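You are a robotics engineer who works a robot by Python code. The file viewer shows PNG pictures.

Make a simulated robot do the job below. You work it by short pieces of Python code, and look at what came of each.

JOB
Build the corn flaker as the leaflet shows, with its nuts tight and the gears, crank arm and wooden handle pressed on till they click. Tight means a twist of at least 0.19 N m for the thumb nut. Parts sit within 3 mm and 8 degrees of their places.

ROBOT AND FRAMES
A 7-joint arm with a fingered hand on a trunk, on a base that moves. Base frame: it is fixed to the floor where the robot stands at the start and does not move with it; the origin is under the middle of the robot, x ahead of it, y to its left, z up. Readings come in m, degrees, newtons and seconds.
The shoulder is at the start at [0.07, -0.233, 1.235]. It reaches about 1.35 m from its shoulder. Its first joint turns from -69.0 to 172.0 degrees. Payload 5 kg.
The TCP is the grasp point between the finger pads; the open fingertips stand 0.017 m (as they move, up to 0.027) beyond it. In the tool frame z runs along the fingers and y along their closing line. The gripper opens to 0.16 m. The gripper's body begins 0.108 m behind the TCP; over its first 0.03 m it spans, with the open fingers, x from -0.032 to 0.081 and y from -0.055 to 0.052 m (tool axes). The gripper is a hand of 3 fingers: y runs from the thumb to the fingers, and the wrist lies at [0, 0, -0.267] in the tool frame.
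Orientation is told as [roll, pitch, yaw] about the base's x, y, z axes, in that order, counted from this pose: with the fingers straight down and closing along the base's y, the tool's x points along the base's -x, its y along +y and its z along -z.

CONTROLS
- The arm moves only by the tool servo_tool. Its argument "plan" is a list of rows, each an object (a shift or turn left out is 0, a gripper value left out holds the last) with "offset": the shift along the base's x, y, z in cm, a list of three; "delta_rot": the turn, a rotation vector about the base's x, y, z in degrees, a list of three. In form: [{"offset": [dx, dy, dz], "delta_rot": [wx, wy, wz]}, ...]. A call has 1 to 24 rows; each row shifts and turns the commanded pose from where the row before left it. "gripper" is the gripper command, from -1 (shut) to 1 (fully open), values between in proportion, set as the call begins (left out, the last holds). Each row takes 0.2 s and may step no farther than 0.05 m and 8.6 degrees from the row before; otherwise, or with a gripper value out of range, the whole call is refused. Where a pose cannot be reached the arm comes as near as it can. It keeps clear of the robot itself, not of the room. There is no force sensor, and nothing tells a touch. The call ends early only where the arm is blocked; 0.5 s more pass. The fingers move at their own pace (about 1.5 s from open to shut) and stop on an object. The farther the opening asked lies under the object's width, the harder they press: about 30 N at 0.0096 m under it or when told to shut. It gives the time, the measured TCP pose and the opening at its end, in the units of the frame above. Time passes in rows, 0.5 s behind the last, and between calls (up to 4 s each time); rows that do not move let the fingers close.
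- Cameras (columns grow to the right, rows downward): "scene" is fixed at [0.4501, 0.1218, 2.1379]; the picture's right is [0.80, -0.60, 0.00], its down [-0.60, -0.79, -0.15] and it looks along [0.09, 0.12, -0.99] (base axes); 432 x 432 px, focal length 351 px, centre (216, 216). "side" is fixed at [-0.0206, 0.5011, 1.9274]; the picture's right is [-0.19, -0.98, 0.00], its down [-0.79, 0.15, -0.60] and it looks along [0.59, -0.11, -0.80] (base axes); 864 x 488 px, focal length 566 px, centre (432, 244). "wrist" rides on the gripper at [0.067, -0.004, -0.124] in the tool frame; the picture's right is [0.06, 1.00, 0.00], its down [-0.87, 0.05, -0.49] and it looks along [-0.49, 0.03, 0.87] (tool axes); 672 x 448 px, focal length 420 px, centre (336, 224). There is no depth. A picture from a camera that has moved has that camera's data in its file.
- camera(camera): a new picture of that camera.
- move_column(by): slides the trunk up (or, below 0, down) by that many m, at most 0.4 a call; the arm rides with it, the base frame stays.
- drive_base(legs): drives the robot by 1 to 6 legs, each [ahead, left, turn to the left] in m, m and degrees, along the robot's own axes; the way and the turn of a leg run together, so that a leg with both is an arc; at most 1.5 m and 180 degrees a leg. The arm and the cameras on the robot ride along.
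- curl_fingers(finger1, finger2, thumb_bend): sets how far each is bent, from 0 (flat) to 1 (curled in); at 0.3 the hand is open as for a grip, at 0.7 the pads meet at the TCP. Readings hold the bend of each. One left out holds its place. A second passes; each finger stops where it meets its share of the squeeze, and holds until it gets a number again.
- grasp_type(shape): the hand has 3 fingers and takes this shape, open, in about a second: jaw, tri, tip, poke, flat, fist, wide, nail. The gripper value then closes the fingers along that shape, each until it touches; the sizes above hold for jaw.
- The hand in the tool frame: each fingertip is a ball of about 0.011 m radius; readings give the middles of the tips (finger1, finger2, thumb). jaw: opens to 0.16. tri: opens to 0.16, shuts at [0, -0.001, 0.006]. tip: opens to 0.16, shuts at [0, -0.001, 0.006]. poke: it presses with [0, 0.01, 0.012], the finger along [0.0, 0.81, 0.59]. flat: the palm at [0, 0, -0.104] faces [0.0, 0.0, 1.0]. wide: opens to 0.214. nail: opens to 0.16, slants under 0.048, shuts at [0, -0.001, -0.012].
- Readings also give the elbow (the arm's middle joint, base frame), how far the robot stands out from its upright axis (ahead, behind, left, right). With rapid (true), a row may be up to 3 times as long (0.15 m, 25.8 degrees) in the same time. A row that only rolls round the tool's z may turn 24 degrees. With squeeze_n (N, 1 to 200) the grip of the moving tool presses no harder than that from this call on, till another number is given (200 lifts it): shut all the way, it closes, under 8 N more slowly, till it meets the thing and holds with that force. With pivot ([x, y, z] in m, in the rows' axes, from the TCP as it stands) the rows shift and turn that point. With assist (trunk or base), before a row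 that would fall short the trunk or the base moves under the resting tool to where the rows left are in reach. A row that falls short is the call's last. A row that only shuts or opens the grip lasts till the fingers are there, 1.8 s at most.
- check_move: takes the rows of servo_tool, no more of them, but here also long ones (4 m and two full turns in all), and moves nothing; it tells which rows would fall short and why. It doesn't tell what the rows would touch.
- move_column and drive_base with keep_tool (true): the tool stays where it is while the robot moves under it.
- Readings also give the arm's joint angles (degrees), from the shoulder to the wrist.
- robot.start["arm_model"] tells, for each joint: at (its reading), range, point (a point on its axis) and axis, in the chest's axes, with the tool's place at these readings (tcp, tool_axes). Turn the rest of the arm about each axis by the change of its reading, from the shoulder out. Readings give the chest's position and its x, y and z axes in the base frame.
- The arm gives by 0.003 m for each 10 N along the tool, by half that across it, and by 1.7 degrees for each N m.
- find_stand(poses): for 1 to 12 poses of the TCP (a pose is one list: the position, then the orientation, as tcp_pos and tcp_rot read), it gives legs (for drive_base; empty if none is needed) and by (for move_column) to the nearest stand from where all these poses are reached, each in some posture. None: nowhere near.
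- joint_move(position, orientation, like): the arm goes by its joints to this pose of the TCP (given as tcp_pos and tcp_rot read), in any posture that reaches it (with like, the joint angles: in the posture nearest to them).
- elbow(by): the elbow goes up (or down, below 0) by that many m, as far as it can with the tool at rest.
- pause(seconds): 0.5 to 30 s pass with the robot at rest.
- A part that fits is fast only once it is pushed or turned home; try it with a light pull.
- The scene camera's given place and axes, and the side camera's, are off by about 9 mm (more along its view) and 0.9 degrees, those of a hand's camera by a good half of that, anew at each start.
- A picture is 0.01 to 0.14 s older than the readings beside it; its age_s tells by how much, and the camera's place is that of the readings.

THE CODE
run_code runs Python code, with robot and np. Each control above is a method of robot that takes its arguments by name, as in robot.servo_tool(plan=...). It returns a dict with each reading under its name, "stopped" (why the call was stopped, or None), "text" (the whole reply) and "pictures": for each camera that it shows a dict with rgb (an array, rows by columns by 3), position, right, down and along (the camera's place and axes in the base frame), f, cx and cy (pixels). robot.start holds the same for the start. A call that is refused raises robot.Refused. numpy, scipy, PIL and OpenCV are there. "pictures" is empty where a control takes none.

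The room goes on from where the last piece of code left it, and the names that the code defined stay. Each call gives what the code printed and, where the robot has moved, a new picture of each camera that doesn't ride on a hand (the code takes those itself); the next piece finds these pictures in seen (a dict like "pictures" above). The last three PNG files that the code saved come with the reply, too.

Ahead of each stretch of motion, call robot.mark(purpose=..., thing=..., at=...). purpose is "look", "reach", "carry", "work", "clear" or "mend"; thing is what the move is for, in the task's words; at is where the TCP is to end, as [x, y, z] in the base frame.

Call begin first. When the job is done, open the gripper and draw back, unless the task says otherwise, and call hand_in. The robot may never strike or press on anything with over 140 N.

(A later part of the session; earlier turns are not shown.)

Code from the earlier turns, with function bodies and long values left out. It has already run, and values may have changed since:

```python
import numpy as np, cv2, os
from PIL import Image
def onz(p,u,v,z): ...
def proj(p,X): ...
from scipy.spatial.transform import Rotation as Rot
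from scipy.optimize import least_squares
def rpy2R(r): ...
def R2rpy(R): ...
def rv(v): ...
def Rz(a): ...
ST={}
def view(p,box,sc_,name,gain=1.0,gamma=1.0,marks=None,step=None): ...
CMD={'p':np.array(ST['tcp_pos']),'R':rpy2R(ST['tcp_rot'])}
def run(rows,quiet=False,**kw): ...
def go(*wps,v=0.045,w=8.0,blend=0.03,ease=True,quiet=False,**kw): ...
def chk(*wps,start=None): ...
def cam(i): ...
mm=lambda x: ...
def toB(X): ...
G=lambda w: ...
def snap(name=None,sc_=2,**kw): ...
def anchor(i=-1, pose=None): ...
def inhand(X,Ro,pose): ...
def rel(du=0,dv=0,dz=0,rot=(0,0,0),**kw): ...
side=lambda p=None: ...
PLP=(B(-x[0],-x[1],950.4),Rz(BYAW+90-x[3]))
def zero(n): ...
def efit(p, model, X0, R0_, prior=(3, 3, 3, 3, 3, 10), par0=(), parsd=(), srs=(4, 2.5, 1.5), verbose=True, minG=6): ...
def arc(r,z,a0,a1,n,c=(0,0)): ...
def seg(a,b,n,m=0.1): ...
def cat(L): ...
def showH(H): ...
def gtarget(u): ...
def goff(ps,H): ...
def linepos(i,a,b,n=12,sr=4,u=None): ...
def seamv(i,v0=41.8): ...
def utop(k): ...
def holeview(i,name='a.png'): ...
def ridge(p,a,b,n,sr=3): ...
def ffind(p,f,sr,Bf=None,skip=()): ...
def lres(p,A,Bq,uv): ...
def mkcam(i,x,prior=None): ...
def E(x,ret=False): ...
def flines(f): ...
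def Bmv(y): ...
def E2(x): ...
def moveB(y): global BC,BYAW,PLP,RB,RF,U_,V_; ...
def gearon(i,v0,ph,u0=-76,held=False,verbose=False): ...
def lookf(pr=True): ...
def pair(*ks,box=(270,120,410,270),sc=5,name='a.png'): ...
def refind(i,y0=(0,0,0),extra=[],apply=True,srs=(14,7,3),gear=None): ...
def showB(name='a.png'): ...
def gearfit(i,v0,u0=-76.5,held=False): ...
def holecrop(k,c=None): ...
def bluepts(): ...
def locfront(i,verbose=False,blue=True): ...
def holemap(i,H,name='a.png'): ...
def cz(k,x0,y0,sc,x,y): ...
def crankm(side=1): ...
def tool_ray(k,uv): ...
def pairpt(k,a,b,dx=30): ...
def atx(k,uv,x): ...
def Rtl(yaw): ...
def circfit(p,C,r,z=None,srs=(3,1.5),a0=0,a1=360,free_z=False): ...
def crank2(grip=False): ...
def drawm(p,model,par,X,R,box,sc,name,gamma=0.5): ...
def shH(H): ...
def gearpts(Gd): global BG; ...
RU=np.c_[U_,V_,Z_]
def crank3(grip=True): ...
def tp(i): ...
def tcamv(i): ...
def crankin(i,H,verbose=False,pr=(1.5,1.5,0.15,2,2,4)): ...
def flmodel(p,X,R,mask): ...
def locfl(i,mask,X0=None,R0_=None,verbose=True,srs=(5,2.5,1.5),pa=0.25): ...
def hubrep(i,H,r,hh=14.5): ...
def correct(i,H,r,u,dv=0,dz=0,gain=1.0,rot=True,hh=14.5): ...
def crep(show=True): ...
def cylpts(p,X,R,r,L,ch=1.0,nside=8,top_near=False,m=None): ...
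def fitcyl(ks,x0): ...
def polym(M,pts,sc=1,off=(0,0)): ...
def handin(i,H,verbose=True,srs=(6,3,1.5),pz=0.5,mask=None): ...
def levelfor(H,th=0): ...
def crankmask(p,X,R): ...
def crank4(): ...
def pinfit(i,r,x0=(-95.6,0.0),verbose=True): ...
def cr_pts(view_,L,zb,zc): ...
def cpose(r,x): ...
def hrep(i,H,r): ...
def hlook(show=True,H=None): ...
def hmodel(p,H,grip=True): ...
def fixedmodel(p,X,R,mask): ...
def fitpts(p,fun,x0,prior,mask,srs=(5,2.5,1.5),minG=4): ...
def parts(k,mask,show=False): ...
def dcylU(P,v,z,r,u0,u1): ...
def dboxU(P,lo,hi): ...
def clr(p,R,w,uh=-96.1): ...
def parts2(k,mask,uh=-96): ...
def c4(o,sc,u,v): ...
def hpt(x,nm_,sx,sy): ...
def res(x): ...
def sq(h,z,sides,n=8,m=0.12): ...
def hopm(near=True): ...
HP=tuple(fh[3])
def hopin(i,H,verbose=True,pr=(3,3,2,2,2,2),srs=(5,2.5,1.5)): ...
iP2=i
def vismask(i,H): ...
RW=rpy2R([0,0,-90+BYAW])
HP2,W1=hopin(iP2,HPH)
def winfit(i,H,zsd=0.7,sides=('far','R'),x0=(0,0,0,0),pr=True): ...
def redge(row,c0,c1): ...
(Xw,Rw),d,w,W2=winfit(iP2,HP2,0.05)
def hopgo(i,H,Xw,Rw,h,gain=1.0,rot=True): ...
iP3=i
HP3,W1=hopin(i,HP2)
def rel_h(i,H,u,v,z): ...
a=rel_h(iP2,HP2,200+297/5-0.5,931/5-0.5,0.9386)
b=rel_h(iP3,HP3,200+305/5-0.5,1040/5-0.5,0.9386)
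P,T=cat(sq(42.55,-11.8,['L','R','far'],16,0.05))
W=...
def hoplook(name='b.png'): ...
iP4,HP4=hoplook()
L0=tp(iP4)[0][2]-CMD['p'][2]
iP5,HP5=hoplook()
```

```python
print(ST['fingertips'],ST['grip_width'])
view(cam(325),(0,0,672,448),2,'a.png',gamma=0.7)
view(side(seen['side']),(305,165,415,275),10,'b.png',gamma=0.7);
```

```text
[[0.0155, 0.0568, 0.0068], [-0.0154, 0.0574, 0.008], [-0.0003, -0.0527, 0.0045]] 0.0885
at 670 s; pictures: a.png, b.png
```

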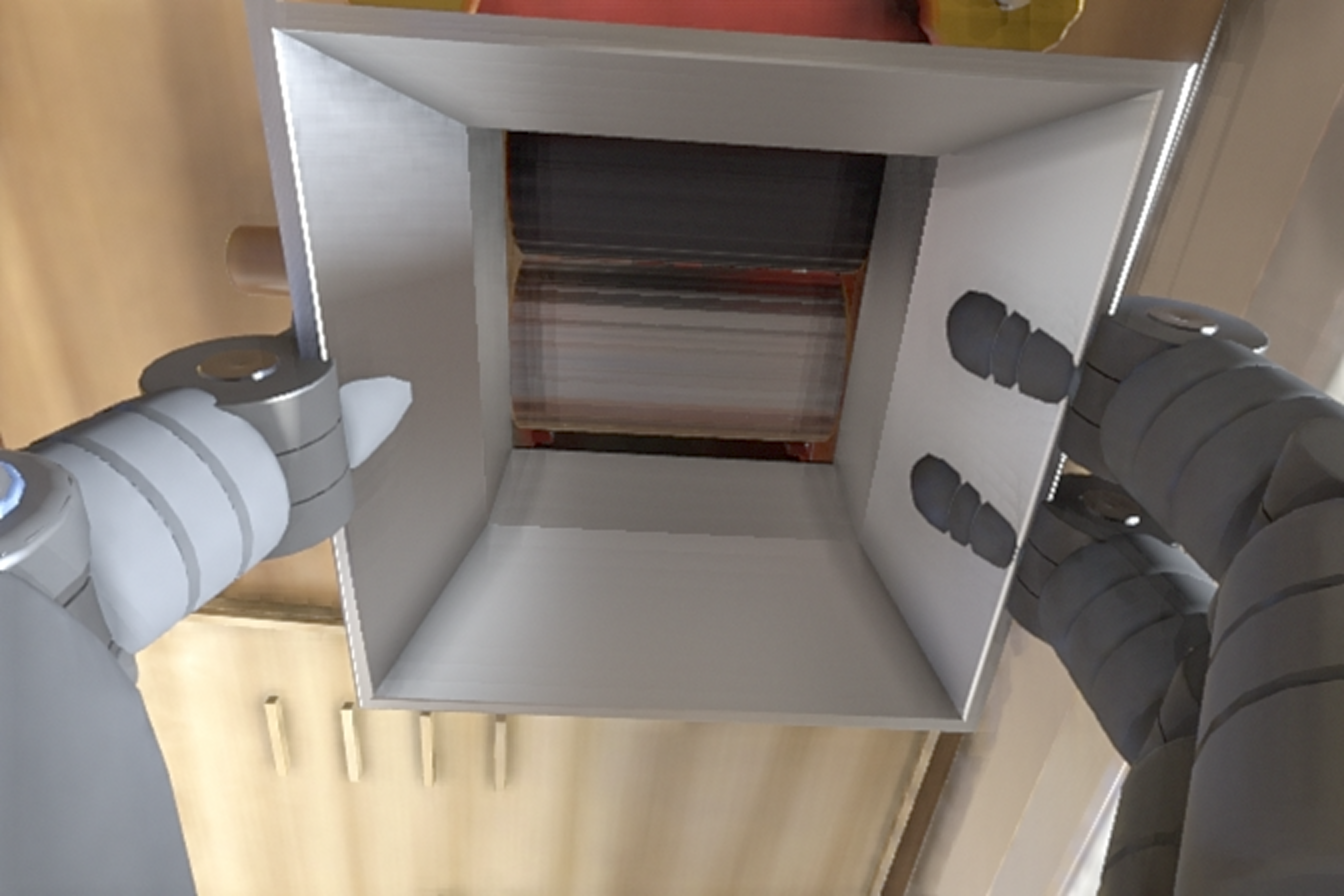

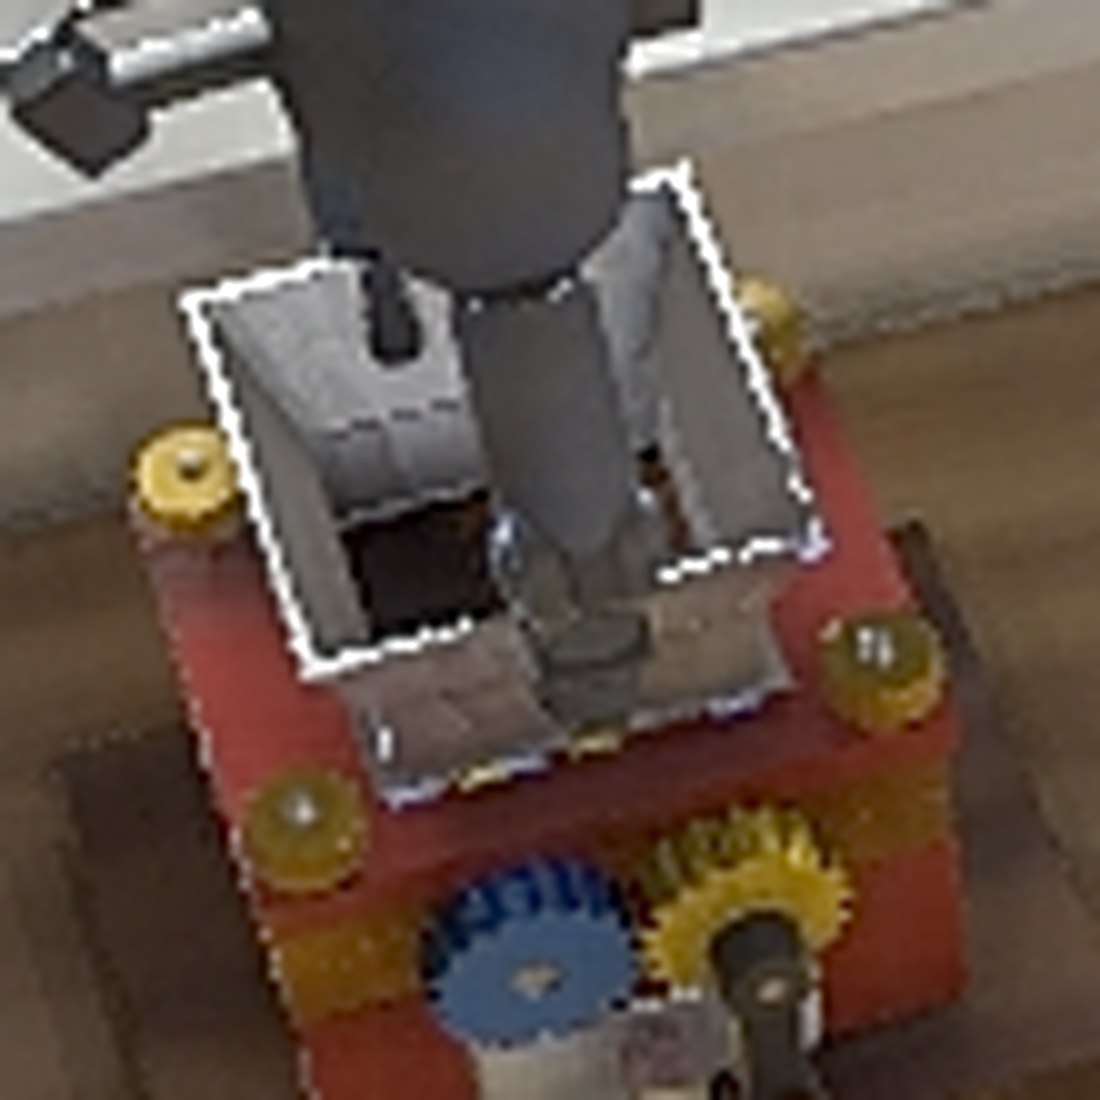

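```python
HP5,W1=hopin(325,HP4,srs=(4,2,1.5))
pt_,Rt_=tp(325); print('bottom',toB(pt_+Rt_@HP5[0]))
r=robot.camera(camera='wrist'); print(ST.get('bend'))
view(cam(325),(110,0,610,380),3,'a.png',gamma=0.7,marks=W1)
Image.fromarray(np.vstack([view(cam(k),(150,0,600,45),4,None,gamma=0.7) for k in (323,324,325)])).save('b.png')
```

```text
efit corr [-0.45 -0.35 -0.18  0.15 -0.36 -0.13] par [] n 79 in 67 med 0.17
hopper in hand [-0.1  4.1 51.5] [ 0.2  -0.65 -0.12]
bottom [  0.3   1.5 947.2]
[0.47, 0.47, 0.49]
at 670 s; pictures: a.png, b.png
```

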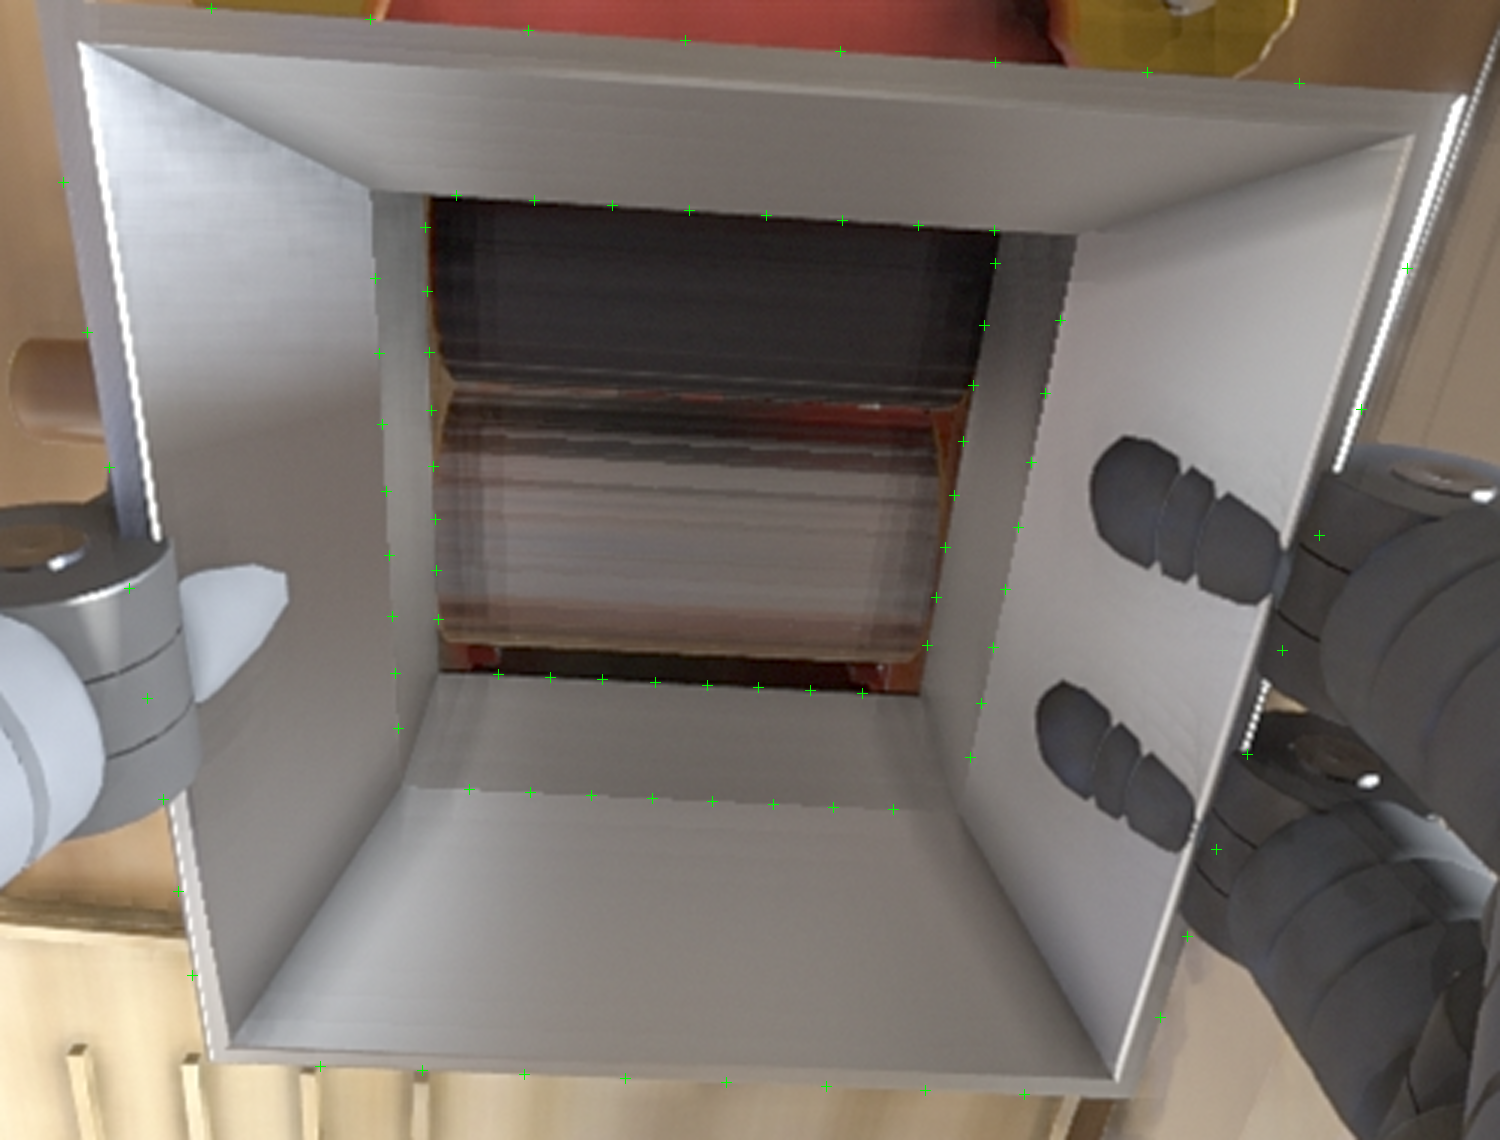

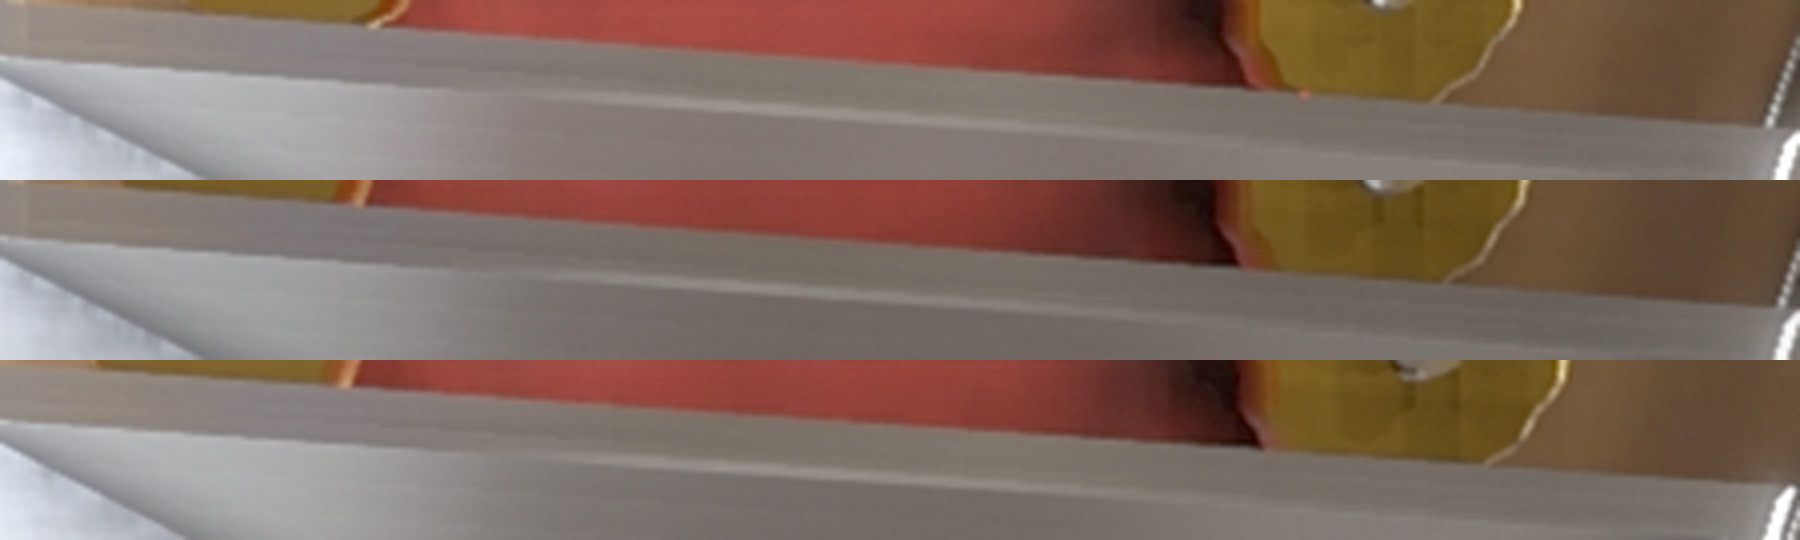

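```python
rel(dz=-3.0,v=0.002)
i=snap(); HP6,W1=hopin(i,HP5,srs=(6,3,1.5)); pt_,Rt_=tp(i); print('bottom',toB(pt_+Rt_@HP6[0]),ST['fingertips'],ST['grip_width'])
view(cam(i),(110,0,610,380),3,'a.png',gamma=0.7,marks=W1);
```

```text
t 670.8 tcp [0.777  0.5098 0.9943] [-0.1, 0.3, -81.7] err mm [ 2.8 -1.9  0. ] deg [-0.02  0.29  0.06] w 0.0907 q [89.6, 2.2, -110.5, 78.9, -69.6, 3.3, 159.4]
snap 326 pose [775.8 510.6 994.6] [ -0.09   0.28 -81.79] vs cmd [ 1.6 -1.   0.3] [-0.04  0.28 -0.03]
efit corr [ 0.11 -0.47  0.53 -0.53  0.15 -0.05] par [] n 80 in 69 med 0.15
hopper in hand [-0.   3.7 52. ] [-0.32 -0.51 -0.17]
bottom [ -0.5   0.6 942.6] [[0.0155, 0.0568, 0.0068], [-0.0154, 0.0574, 0.008], [0.0006, -0.0562, 0.0052]] 0.0907
at 671 s; pictures: scene, side, a.png
```

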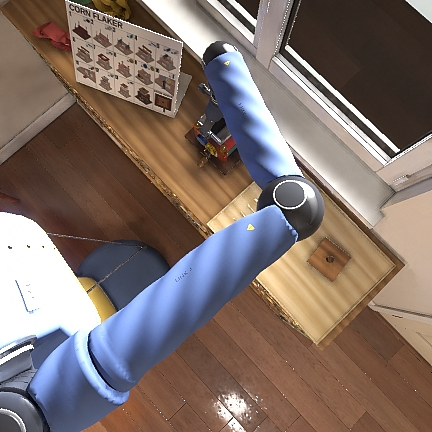

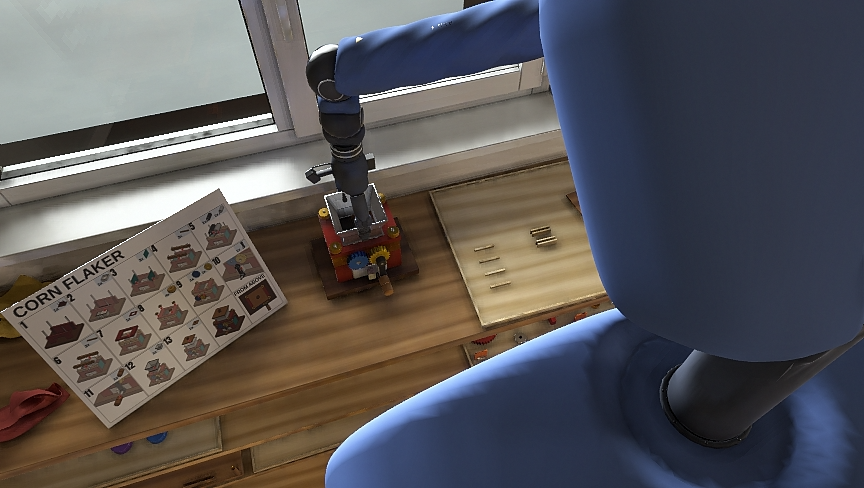

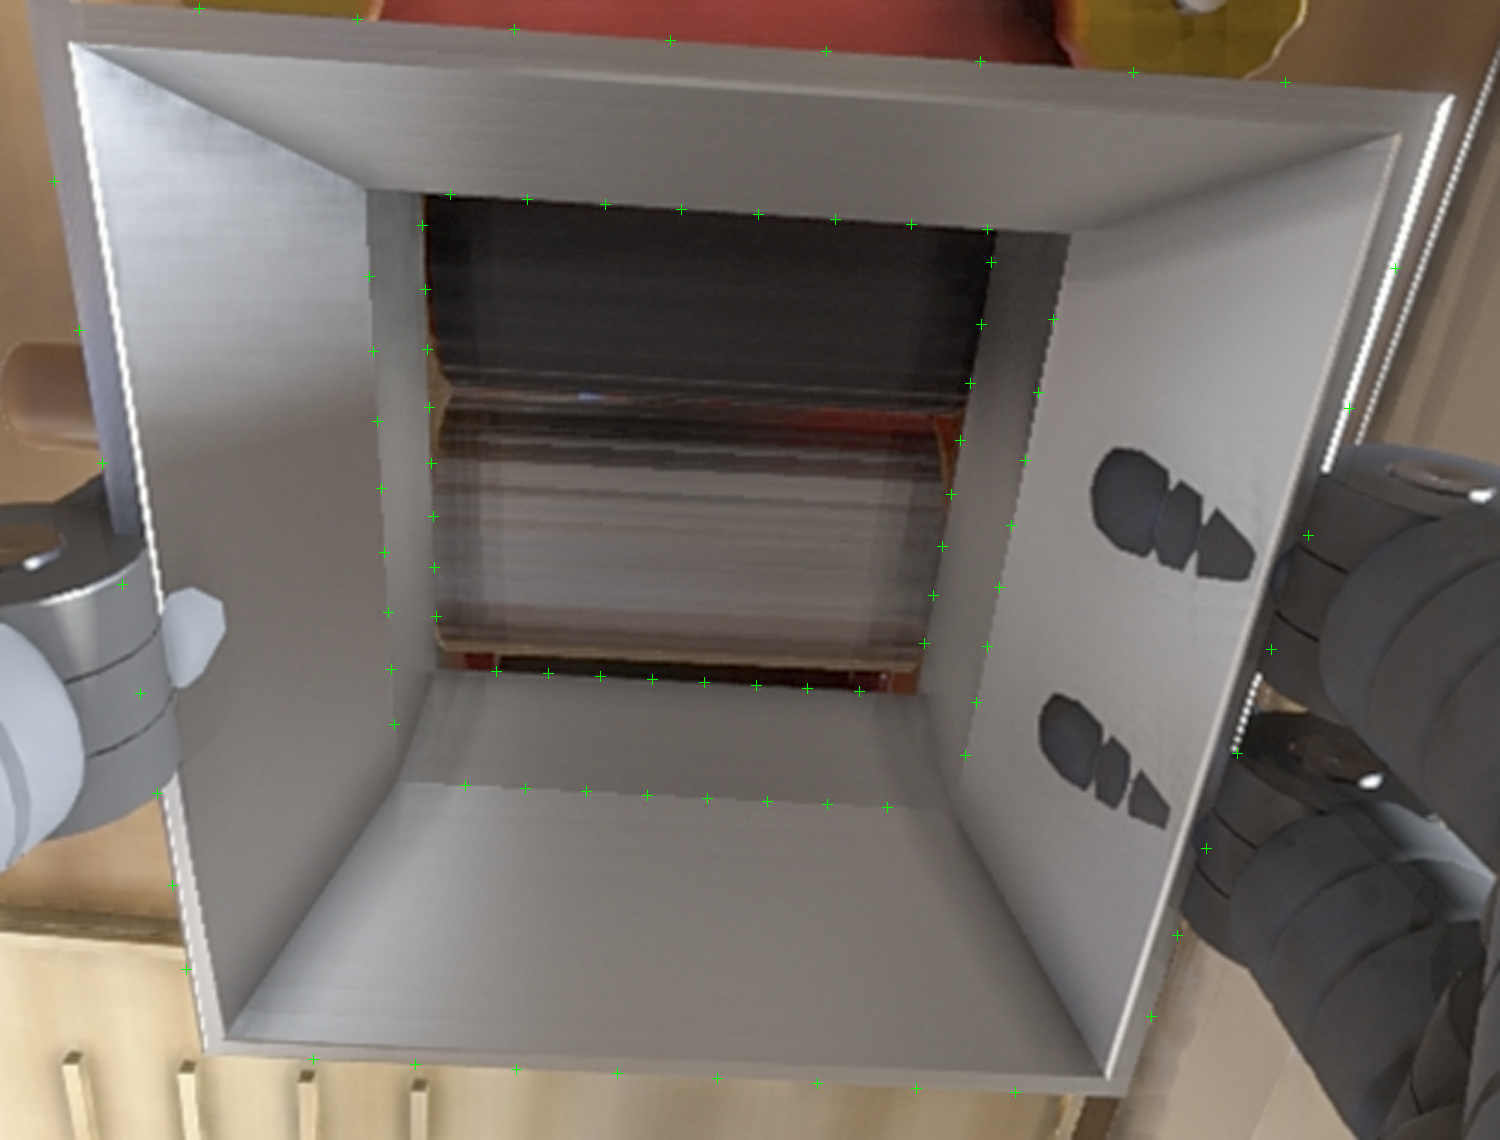

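```python
rel(dz=-1.5,v=0.002,quiet=True)
i=snap(); HP7,W1=hopin(i,HP6,srs=(6,3,1.5)); pt_,Rt_=tp(i); print('bottom',toB(pt_+Rt_@HP7[0]),ST['grip_width'])
Xh7,Rh7=pt_+Rt_@HP7[0],Rt_@HP7[1]
pu=CMD['p']+[0,0,0.055]
robot.mark(purpose='clear',thing='hopper',at=[float(x) for x in pu])
run(zero(2),gripper=G(0.130),squeeze_n=200,quiet=True)
go((pu,CMD['R']),v=0.02)
i=snap('a.png'); iP8=i
fh8=efit(cam(i),lambda:hopm()(*HP),Xh7,Rh7,prior=(3,3,3,1,1,2),srs=(6,3,1.5))
print('bottom',toB(fh8[0]),np.round(Rot.from_matrix(RW.T@fh8[1]).as_rotvec(degrees=True),2))
view(side(seen['side']),(305,165,415,305),8,'b.png',gamma=0.7);
```

```text
snap 327 pose [775.3 510.6 994.6] [ -0.09   0.28 -81.79] vs cmd [ 1.  -1.1  1.9] [-0.03  0.28 -0.03]
efit corr [ 0.2   0.32 -0.4   0.04  0.07  0.01] par [] n 81 in 73 med 0.15
hopper in hand [ 0.2  4.  51.6] [-0.28 -0.44 -0.16]
bottom [ -0.7   0.9 943. ] 0.0903
t 674.6 tcp [0.7776 0.5096 1.0497] [-0.1, 0.3, -81.8] err mm [ 3.4 -2.1  1.9] deg [-0.02  0.29 -0.04] w 0.1317 q [92.4, 3.3, -107.6, 81.2, -72.8, 4.9, 160.3]
snap 328 pose [ 777.6  510.5 1049.7] [ -0.07   0.3  -81.84] vs cmd [ 3.3 -1.1  1.9] [-0.01  0.27 -0.08]
efit corr [ 0.76  1.65 -0.35  0.07  0.07 -0.03] par [] n 83 in 77 med 0.19
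bottom [  0.9   1.6 943.4] [-0.11 -0.09  0.56]
at 675 s; pictures: scene, side, a.png, b.png
```

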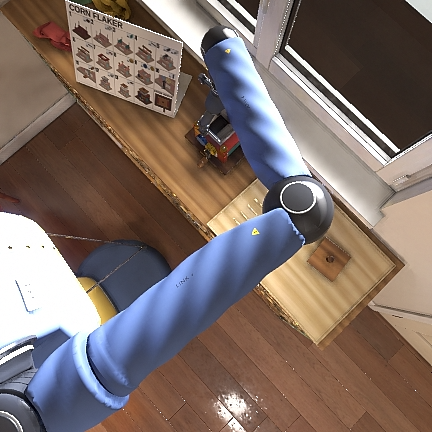

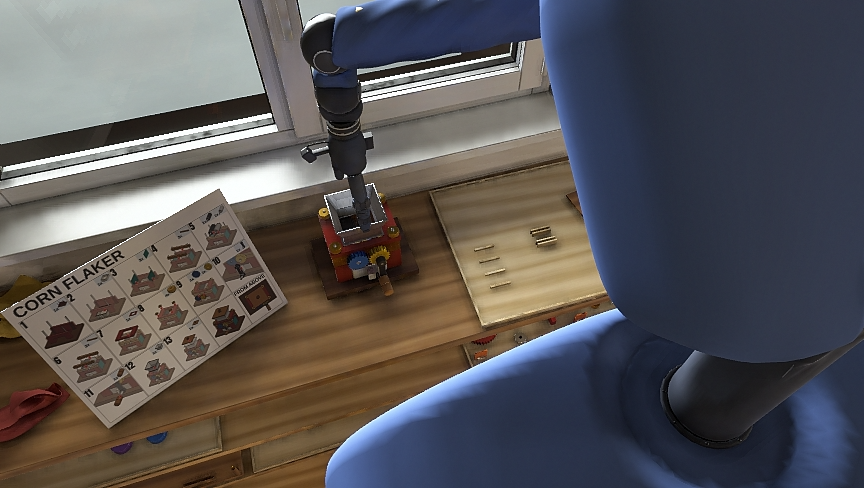

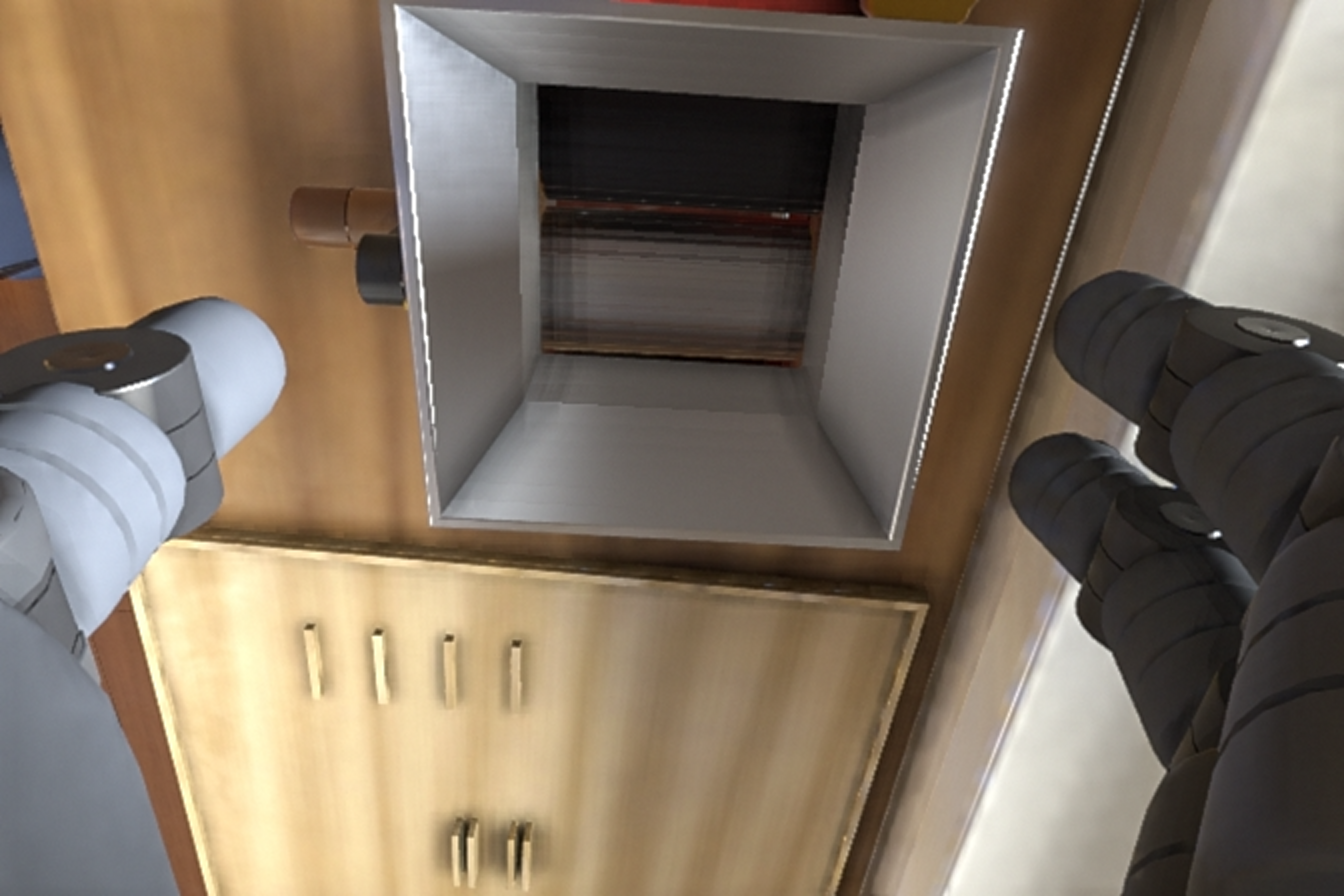

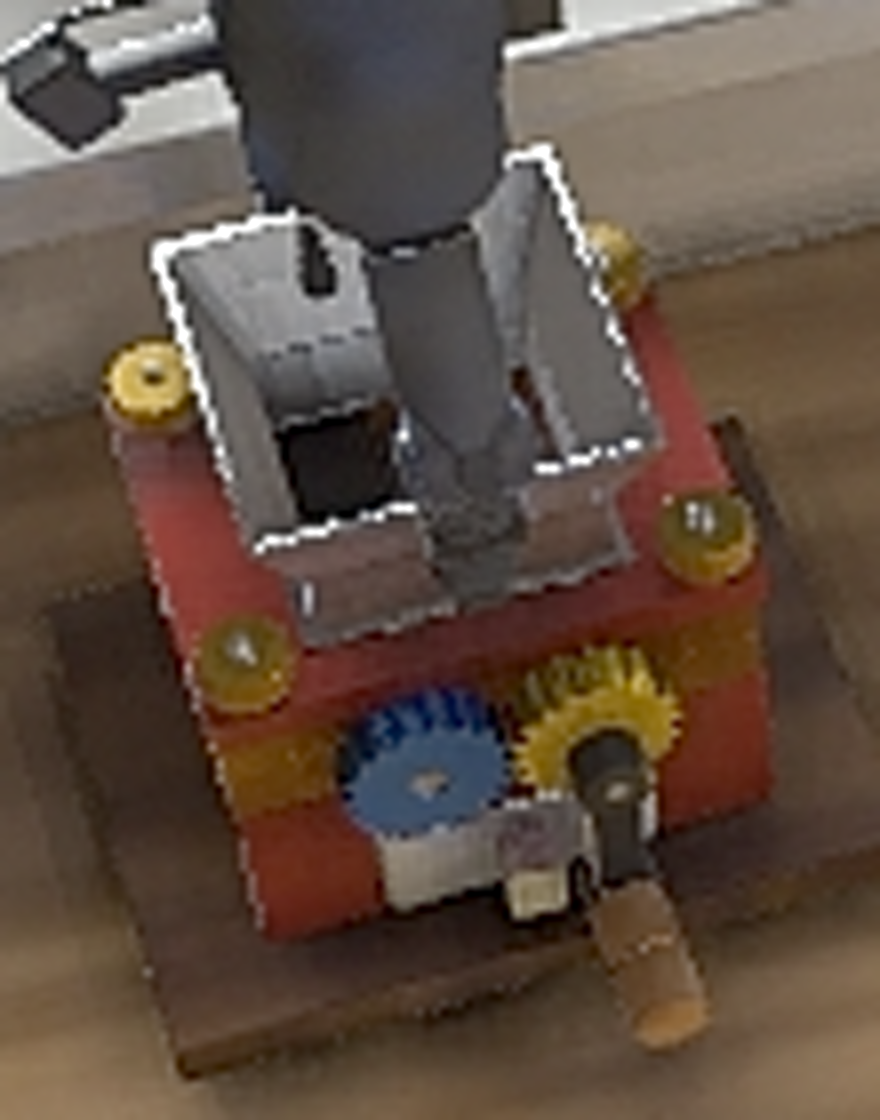

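```python
HOPX,HOPR=fh8[0].copy(),fh8[1].copy()
RgL=rpy2R([0,0,-76.4]); kc=np.array([0.8250,-0.0895,0.893])
preL=kc-RgL@np.array([0,0.002,0])
p0=CMD['p'].copy()
wps=[(p0+[0,-0.01,0.012],CMD['R']),(np.array([0.79,0.33,1.055]),RgL),(np.array([0.818,-0.04,0.945]),RgL),(preL+[0,0,0.015],RgL),(preL,RgL)]
chk(*wps)
robot.mark(purpose='reach',thing='lid',at=[0.823,-0.0895,0.861])
go(*wps,v=0.045,w=8,blend=0.03,gripper=G(0.040))
i=snap('a.png'); iL0=i
```

```text
every row is in reach
fingertips at the last pose, as now bent (base frame): [[0.894, -0.058, 0.886], [0.901, -0.087, 0.886], [0.75, -0.109, 0.889]]
t 678.2 tcp [ 0.8241 -0.0903  0.8926] [-0.5, -0.1, -76.5] err mm [ 1.  -0.3 -0.4] deg [-0.21  0.46 -0.1 ] w 0.0398 q [88.0, 44.1, -121.1, 79.1, -58.2, 4.1, 113.2]
snap 329 pose [824.8 -90.4 892.5] [ -0.44  -0.13 -76.5 ] vs cmd [ 1.7 -0.5 -0.5] [-0.22  0.39 -0.1 ]
at 678 s; pictures: scene, side, a.png
```

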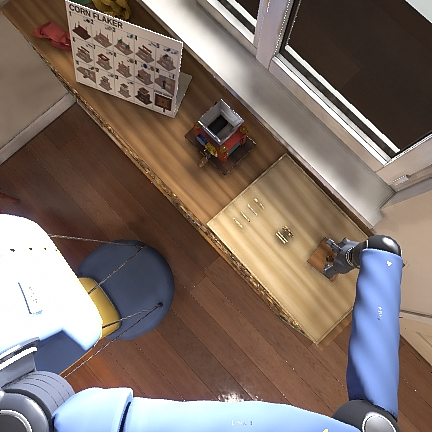

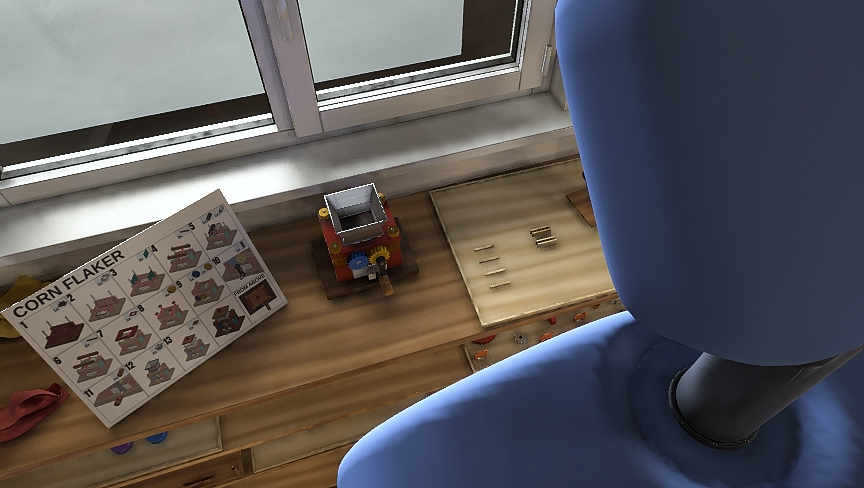

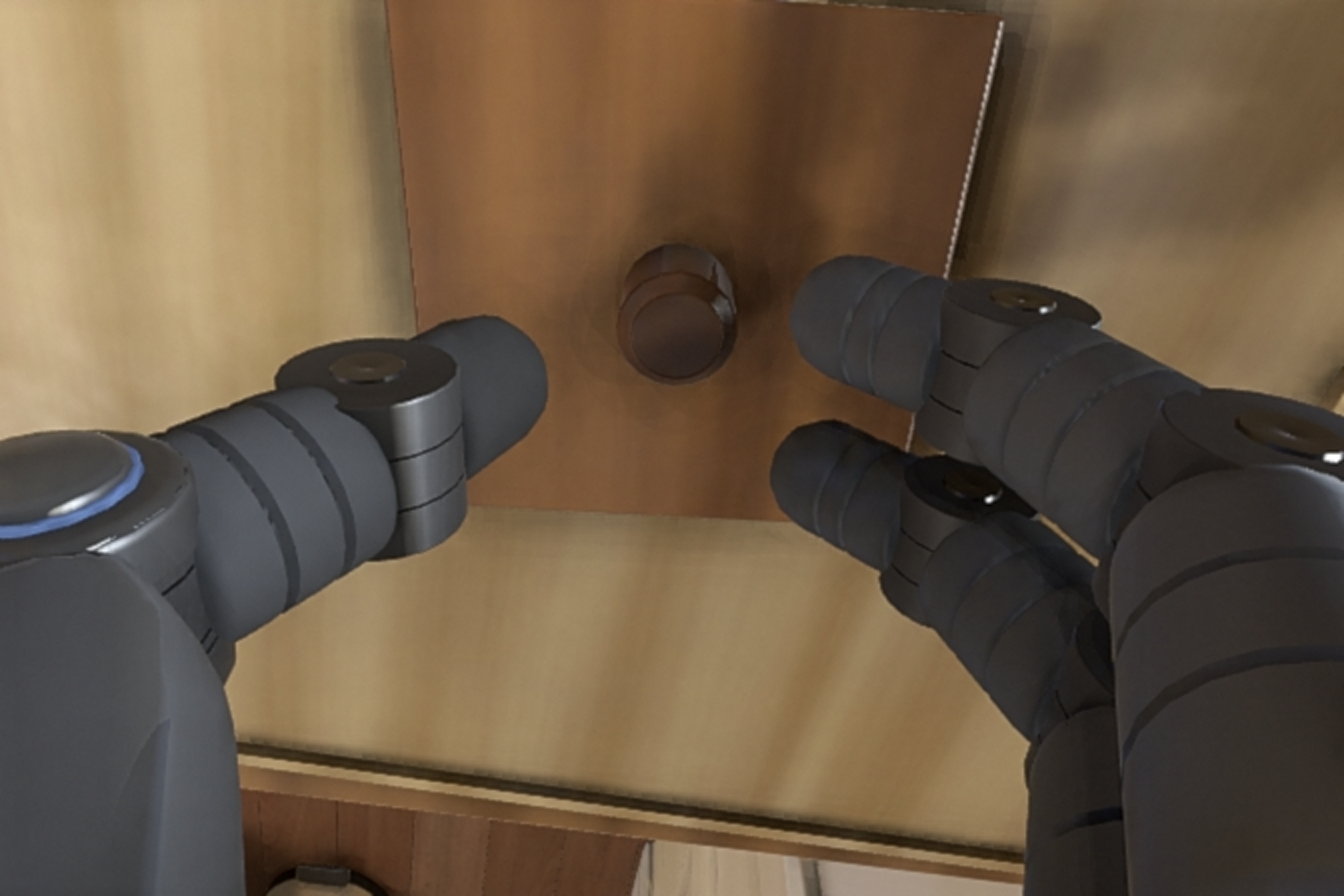

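```python
LO=[]
def add(k,nm_,sx,sy,u,v): LO.append((k,nm_,sx,sy,(u/2-0.25,v/2-0.25)))
# lid frame: x toward +y base (camera side), y toward +x base
add(329,'c',1,1,1003,18); add(329,'k',0,0,677,334)
add(284,'c',1,-1,476,706); add(284,'c',-1,-1,718,886); add(284,'c',-1,1,1006,737); add(284,'k',0,0,748,787)
add(297,'c',1,1,569,598); add(297,'c',-1,1,596,836); add(297,'c',-1,-1,275,841); add(297,'k',0,0,380,796)
add(285,'c',1,-1,421,852); add(285,'c',1,1,806,634)
add(283,'c',1,-1,211,96); add(283,'c',1,1,640,556)
ks_=sorted(set(o[0] for o in LO))
def lpt(x,nm_,sx,sy):
    R=rpy2R([0,0,x[2]])
    return (np.array([x[0],x[1],x[4]])+R@np.array([sx*x[3],sy*x[3],0]))/1000 if nm_=='c' else np.array([x[0],x[1],x[5]])/1000
def res(x):
    off=x[6:].reshape(-1,3)
    return np.r_[np.concatenate([proj(cam(k),lpt(x,nm_,sx,sy)+off[ks_.index(k)]/1000)-uv for k,nm_,sx,sy,uv in LO]),x[6:]/0.8*0.6]
s_=least_squares(res,np.r_[825,-89.5,-76.4,57.3,840,862,np.zeros(3*len(ks_))],loss='soft_l1'); xl=s_.x
print(np.round(xl[:6],2),np.round(xl[6:].reshape(-1,3),1).tolist(),np.round(s_.fun[:2*len(LO)],1))
def lidm(grip=False):
    def m(a,rk,zk,rt):
        S=[seg(np.array([a,20,0.]),np.array([a,a,0.]),6),seg(np.array([5,-a,0.]),np.array([a-6,-a,0.]),10),seg(np.array([20,a,0.]),np.array([a,a,0.]),8),seg(np.array([-a,-35,0.]),np.array([-a,22,0.]),10)]
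        S+=[arc(rt,-zk,0,340,18)]
        if not grip: S+=[arc(rk,0,-60,60,9),arc(rk,-zk+3,100,260,10)]
        return cat(S)
    return m
XL=np.array([xl[0],xl[1],xl[4]])/1000+xl[6:].reshape(-1,3)[ks_.index(329)]/1000
fl_=efit(cam(329),lidm(),XL,rpy2R([0,0,xl[2]]),prior=(2,2,0.2,0.1,0.1,2),par0=(57.3,12.5,xl[5]-xl[4],9.5),parsd=(1,1,1,1.5),srs=(5,2.5,1.5))
print(mm(fl_[0]),R2rpy(fl_[1]))
view(cam(329),(180,0,520,280),4,'a.png',gamma=0.55,marks=fl_[2]);
```

```text
[825.4  -88.47 -76.54  57.49 840.03 863.3 ] [[-0.1, 0.3, -0.1], [-0.4, -0.5, -0.2], [-1.0, -0.6, -0.6], [0.9, 0.9, 0.7], [0.6, -0.0, 0.2]] [ 0.3  0.3 -0.4 -0.4 -0.4  0.1 -0.7 -0.4  0.4  0.3  0.6 -0.2 -1.   0.2 -0.8 -0.5  0.1 -0.7  1.8  0.9 -1.  -0.3  1.   0.1 -0.9  0.9  2.1 -2.2]
efit corr [-0.51  0.65 -0.01 -0.99 -0.6  -0.79] par [57.94 11.55 24.93  8.99] n 67 in 58 med 0.16
[826.8 -88.9 840.2] [  0.9855  -0.6018 -75.7592]
at 678 s; pictures: a.png
```

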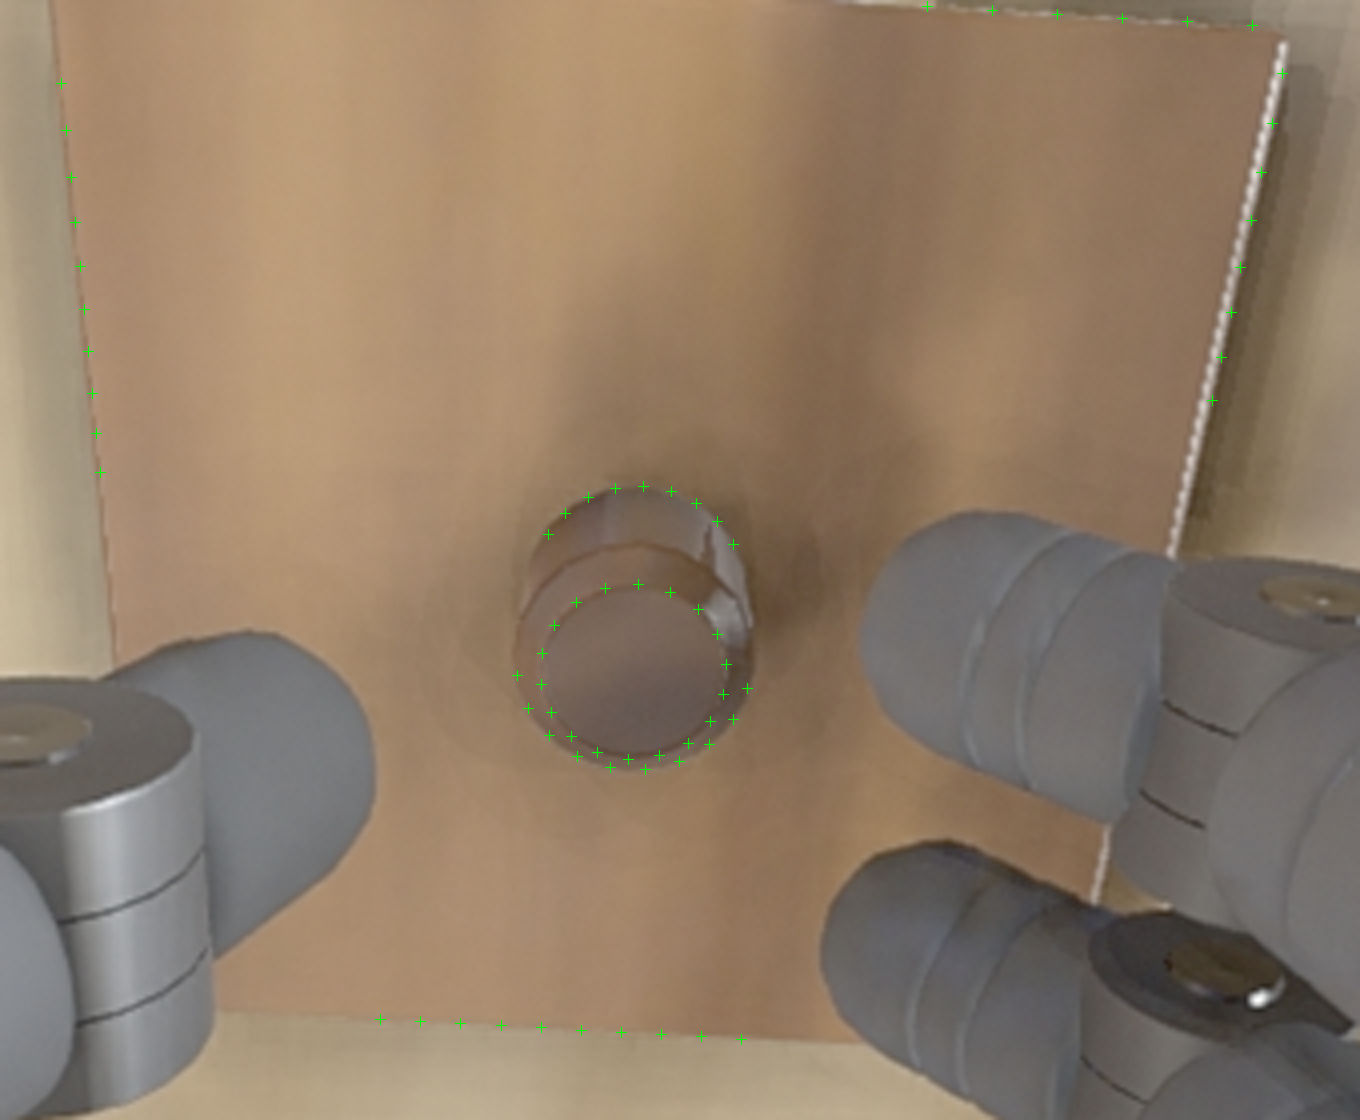

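```python
def fl(x):
    R=rpy2R([0,0,x[2]]); P,T=lidm()(*x[3:]); return np.array([x[0],x[1],840.2])/1000+(P/1000)@R.T,T@R.T
xL,W,m,n=fitpts(cam(329),fl,[826.4,-88.8,-76.2,57.6,11.7,24,9],[3,3,2,1,1,1.5,1],None,srs=(4,2,1.5)); print(np.round(xL,2),m,n)
LP=tuple(xL[3:]); anchor(329)
RgL=rpy2R([0,0,xL[2]]); tg=np.array([xL[0],xL[1],861.5])/1000-RgL@np.array([-0.0008,0.0038,0])
go((tg+[0,0,0.018],RgL),(tg,RgL),v=0.012,blend=0.004,gripper=G(0.030))
i=snap('a.png'); iL1=i
XL=np.array([xL[0],xL[1],840.2])/1000
def lidin(i,H,grip=True,pr=(3,3,1,2,2,4),srs=(6,3,1.5),mask=None,verbose=True):
    P,T=lidm(grip)(*LP)
    def f(x):
        R=rv(x[3:])@H[1]; return H[0]+x[:3]/1000+(P/1000)@R.T,T@R.T
    x,W,m,n=fitpts(tcamv(i),f,np.zeros(6),pr,mask,srs=srs,minG=3)
    Hn=(H[0]+x[:3]/1000,rv(x[3:])@H[1]); pt_,Rt_=tp(i)
    if verbose: print('lid in hand',mm(Hn[0]),np.round(Rot.from_matrix(Hn[1]).as_rotvec(degrees=True),2),'med %.2f n %d'%(m,n))
    return Hn,pt_+W@Rt_.T
HL1,W=lidin(i,inhand(XL,rpy2R([0,0,xL[2]]),tp(i)),False,pr=(3,3,0.5,0.1,0.1,1))
view(cam(i),(150,0,560,320),3,'b.png',gamma=0.55,marks=W);
```

```text
[826.53 -89.04 -76.1   58.17  11.69  23.93   9.09] 0.17614117923099326 67
t 679.4 tcp [ 0.8239 -0.0909  0.8608] [0.2, -0.1, -76.0] err mm [ 1.3 -1.7 -0.7] deg [-0.05 -0.22  0.1 ] w 0.0309 q [86.0, 43.3, -122.1, 77.6, -55.1, 3.6, 112.6]
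snap 330 pose [822.7 -90.5 861.1] [  0.17  -0.11 -76.02] vs cmd [ 0.1 -1.3 -0.4] [-0.06 -0.19  0.08]
lid in hand [ 0.5  3.5 21.1] [-0.09  0.16 -0.18] med 0.18 n 68
at 679 s; pictures: scene, side, a.png, b.png
```

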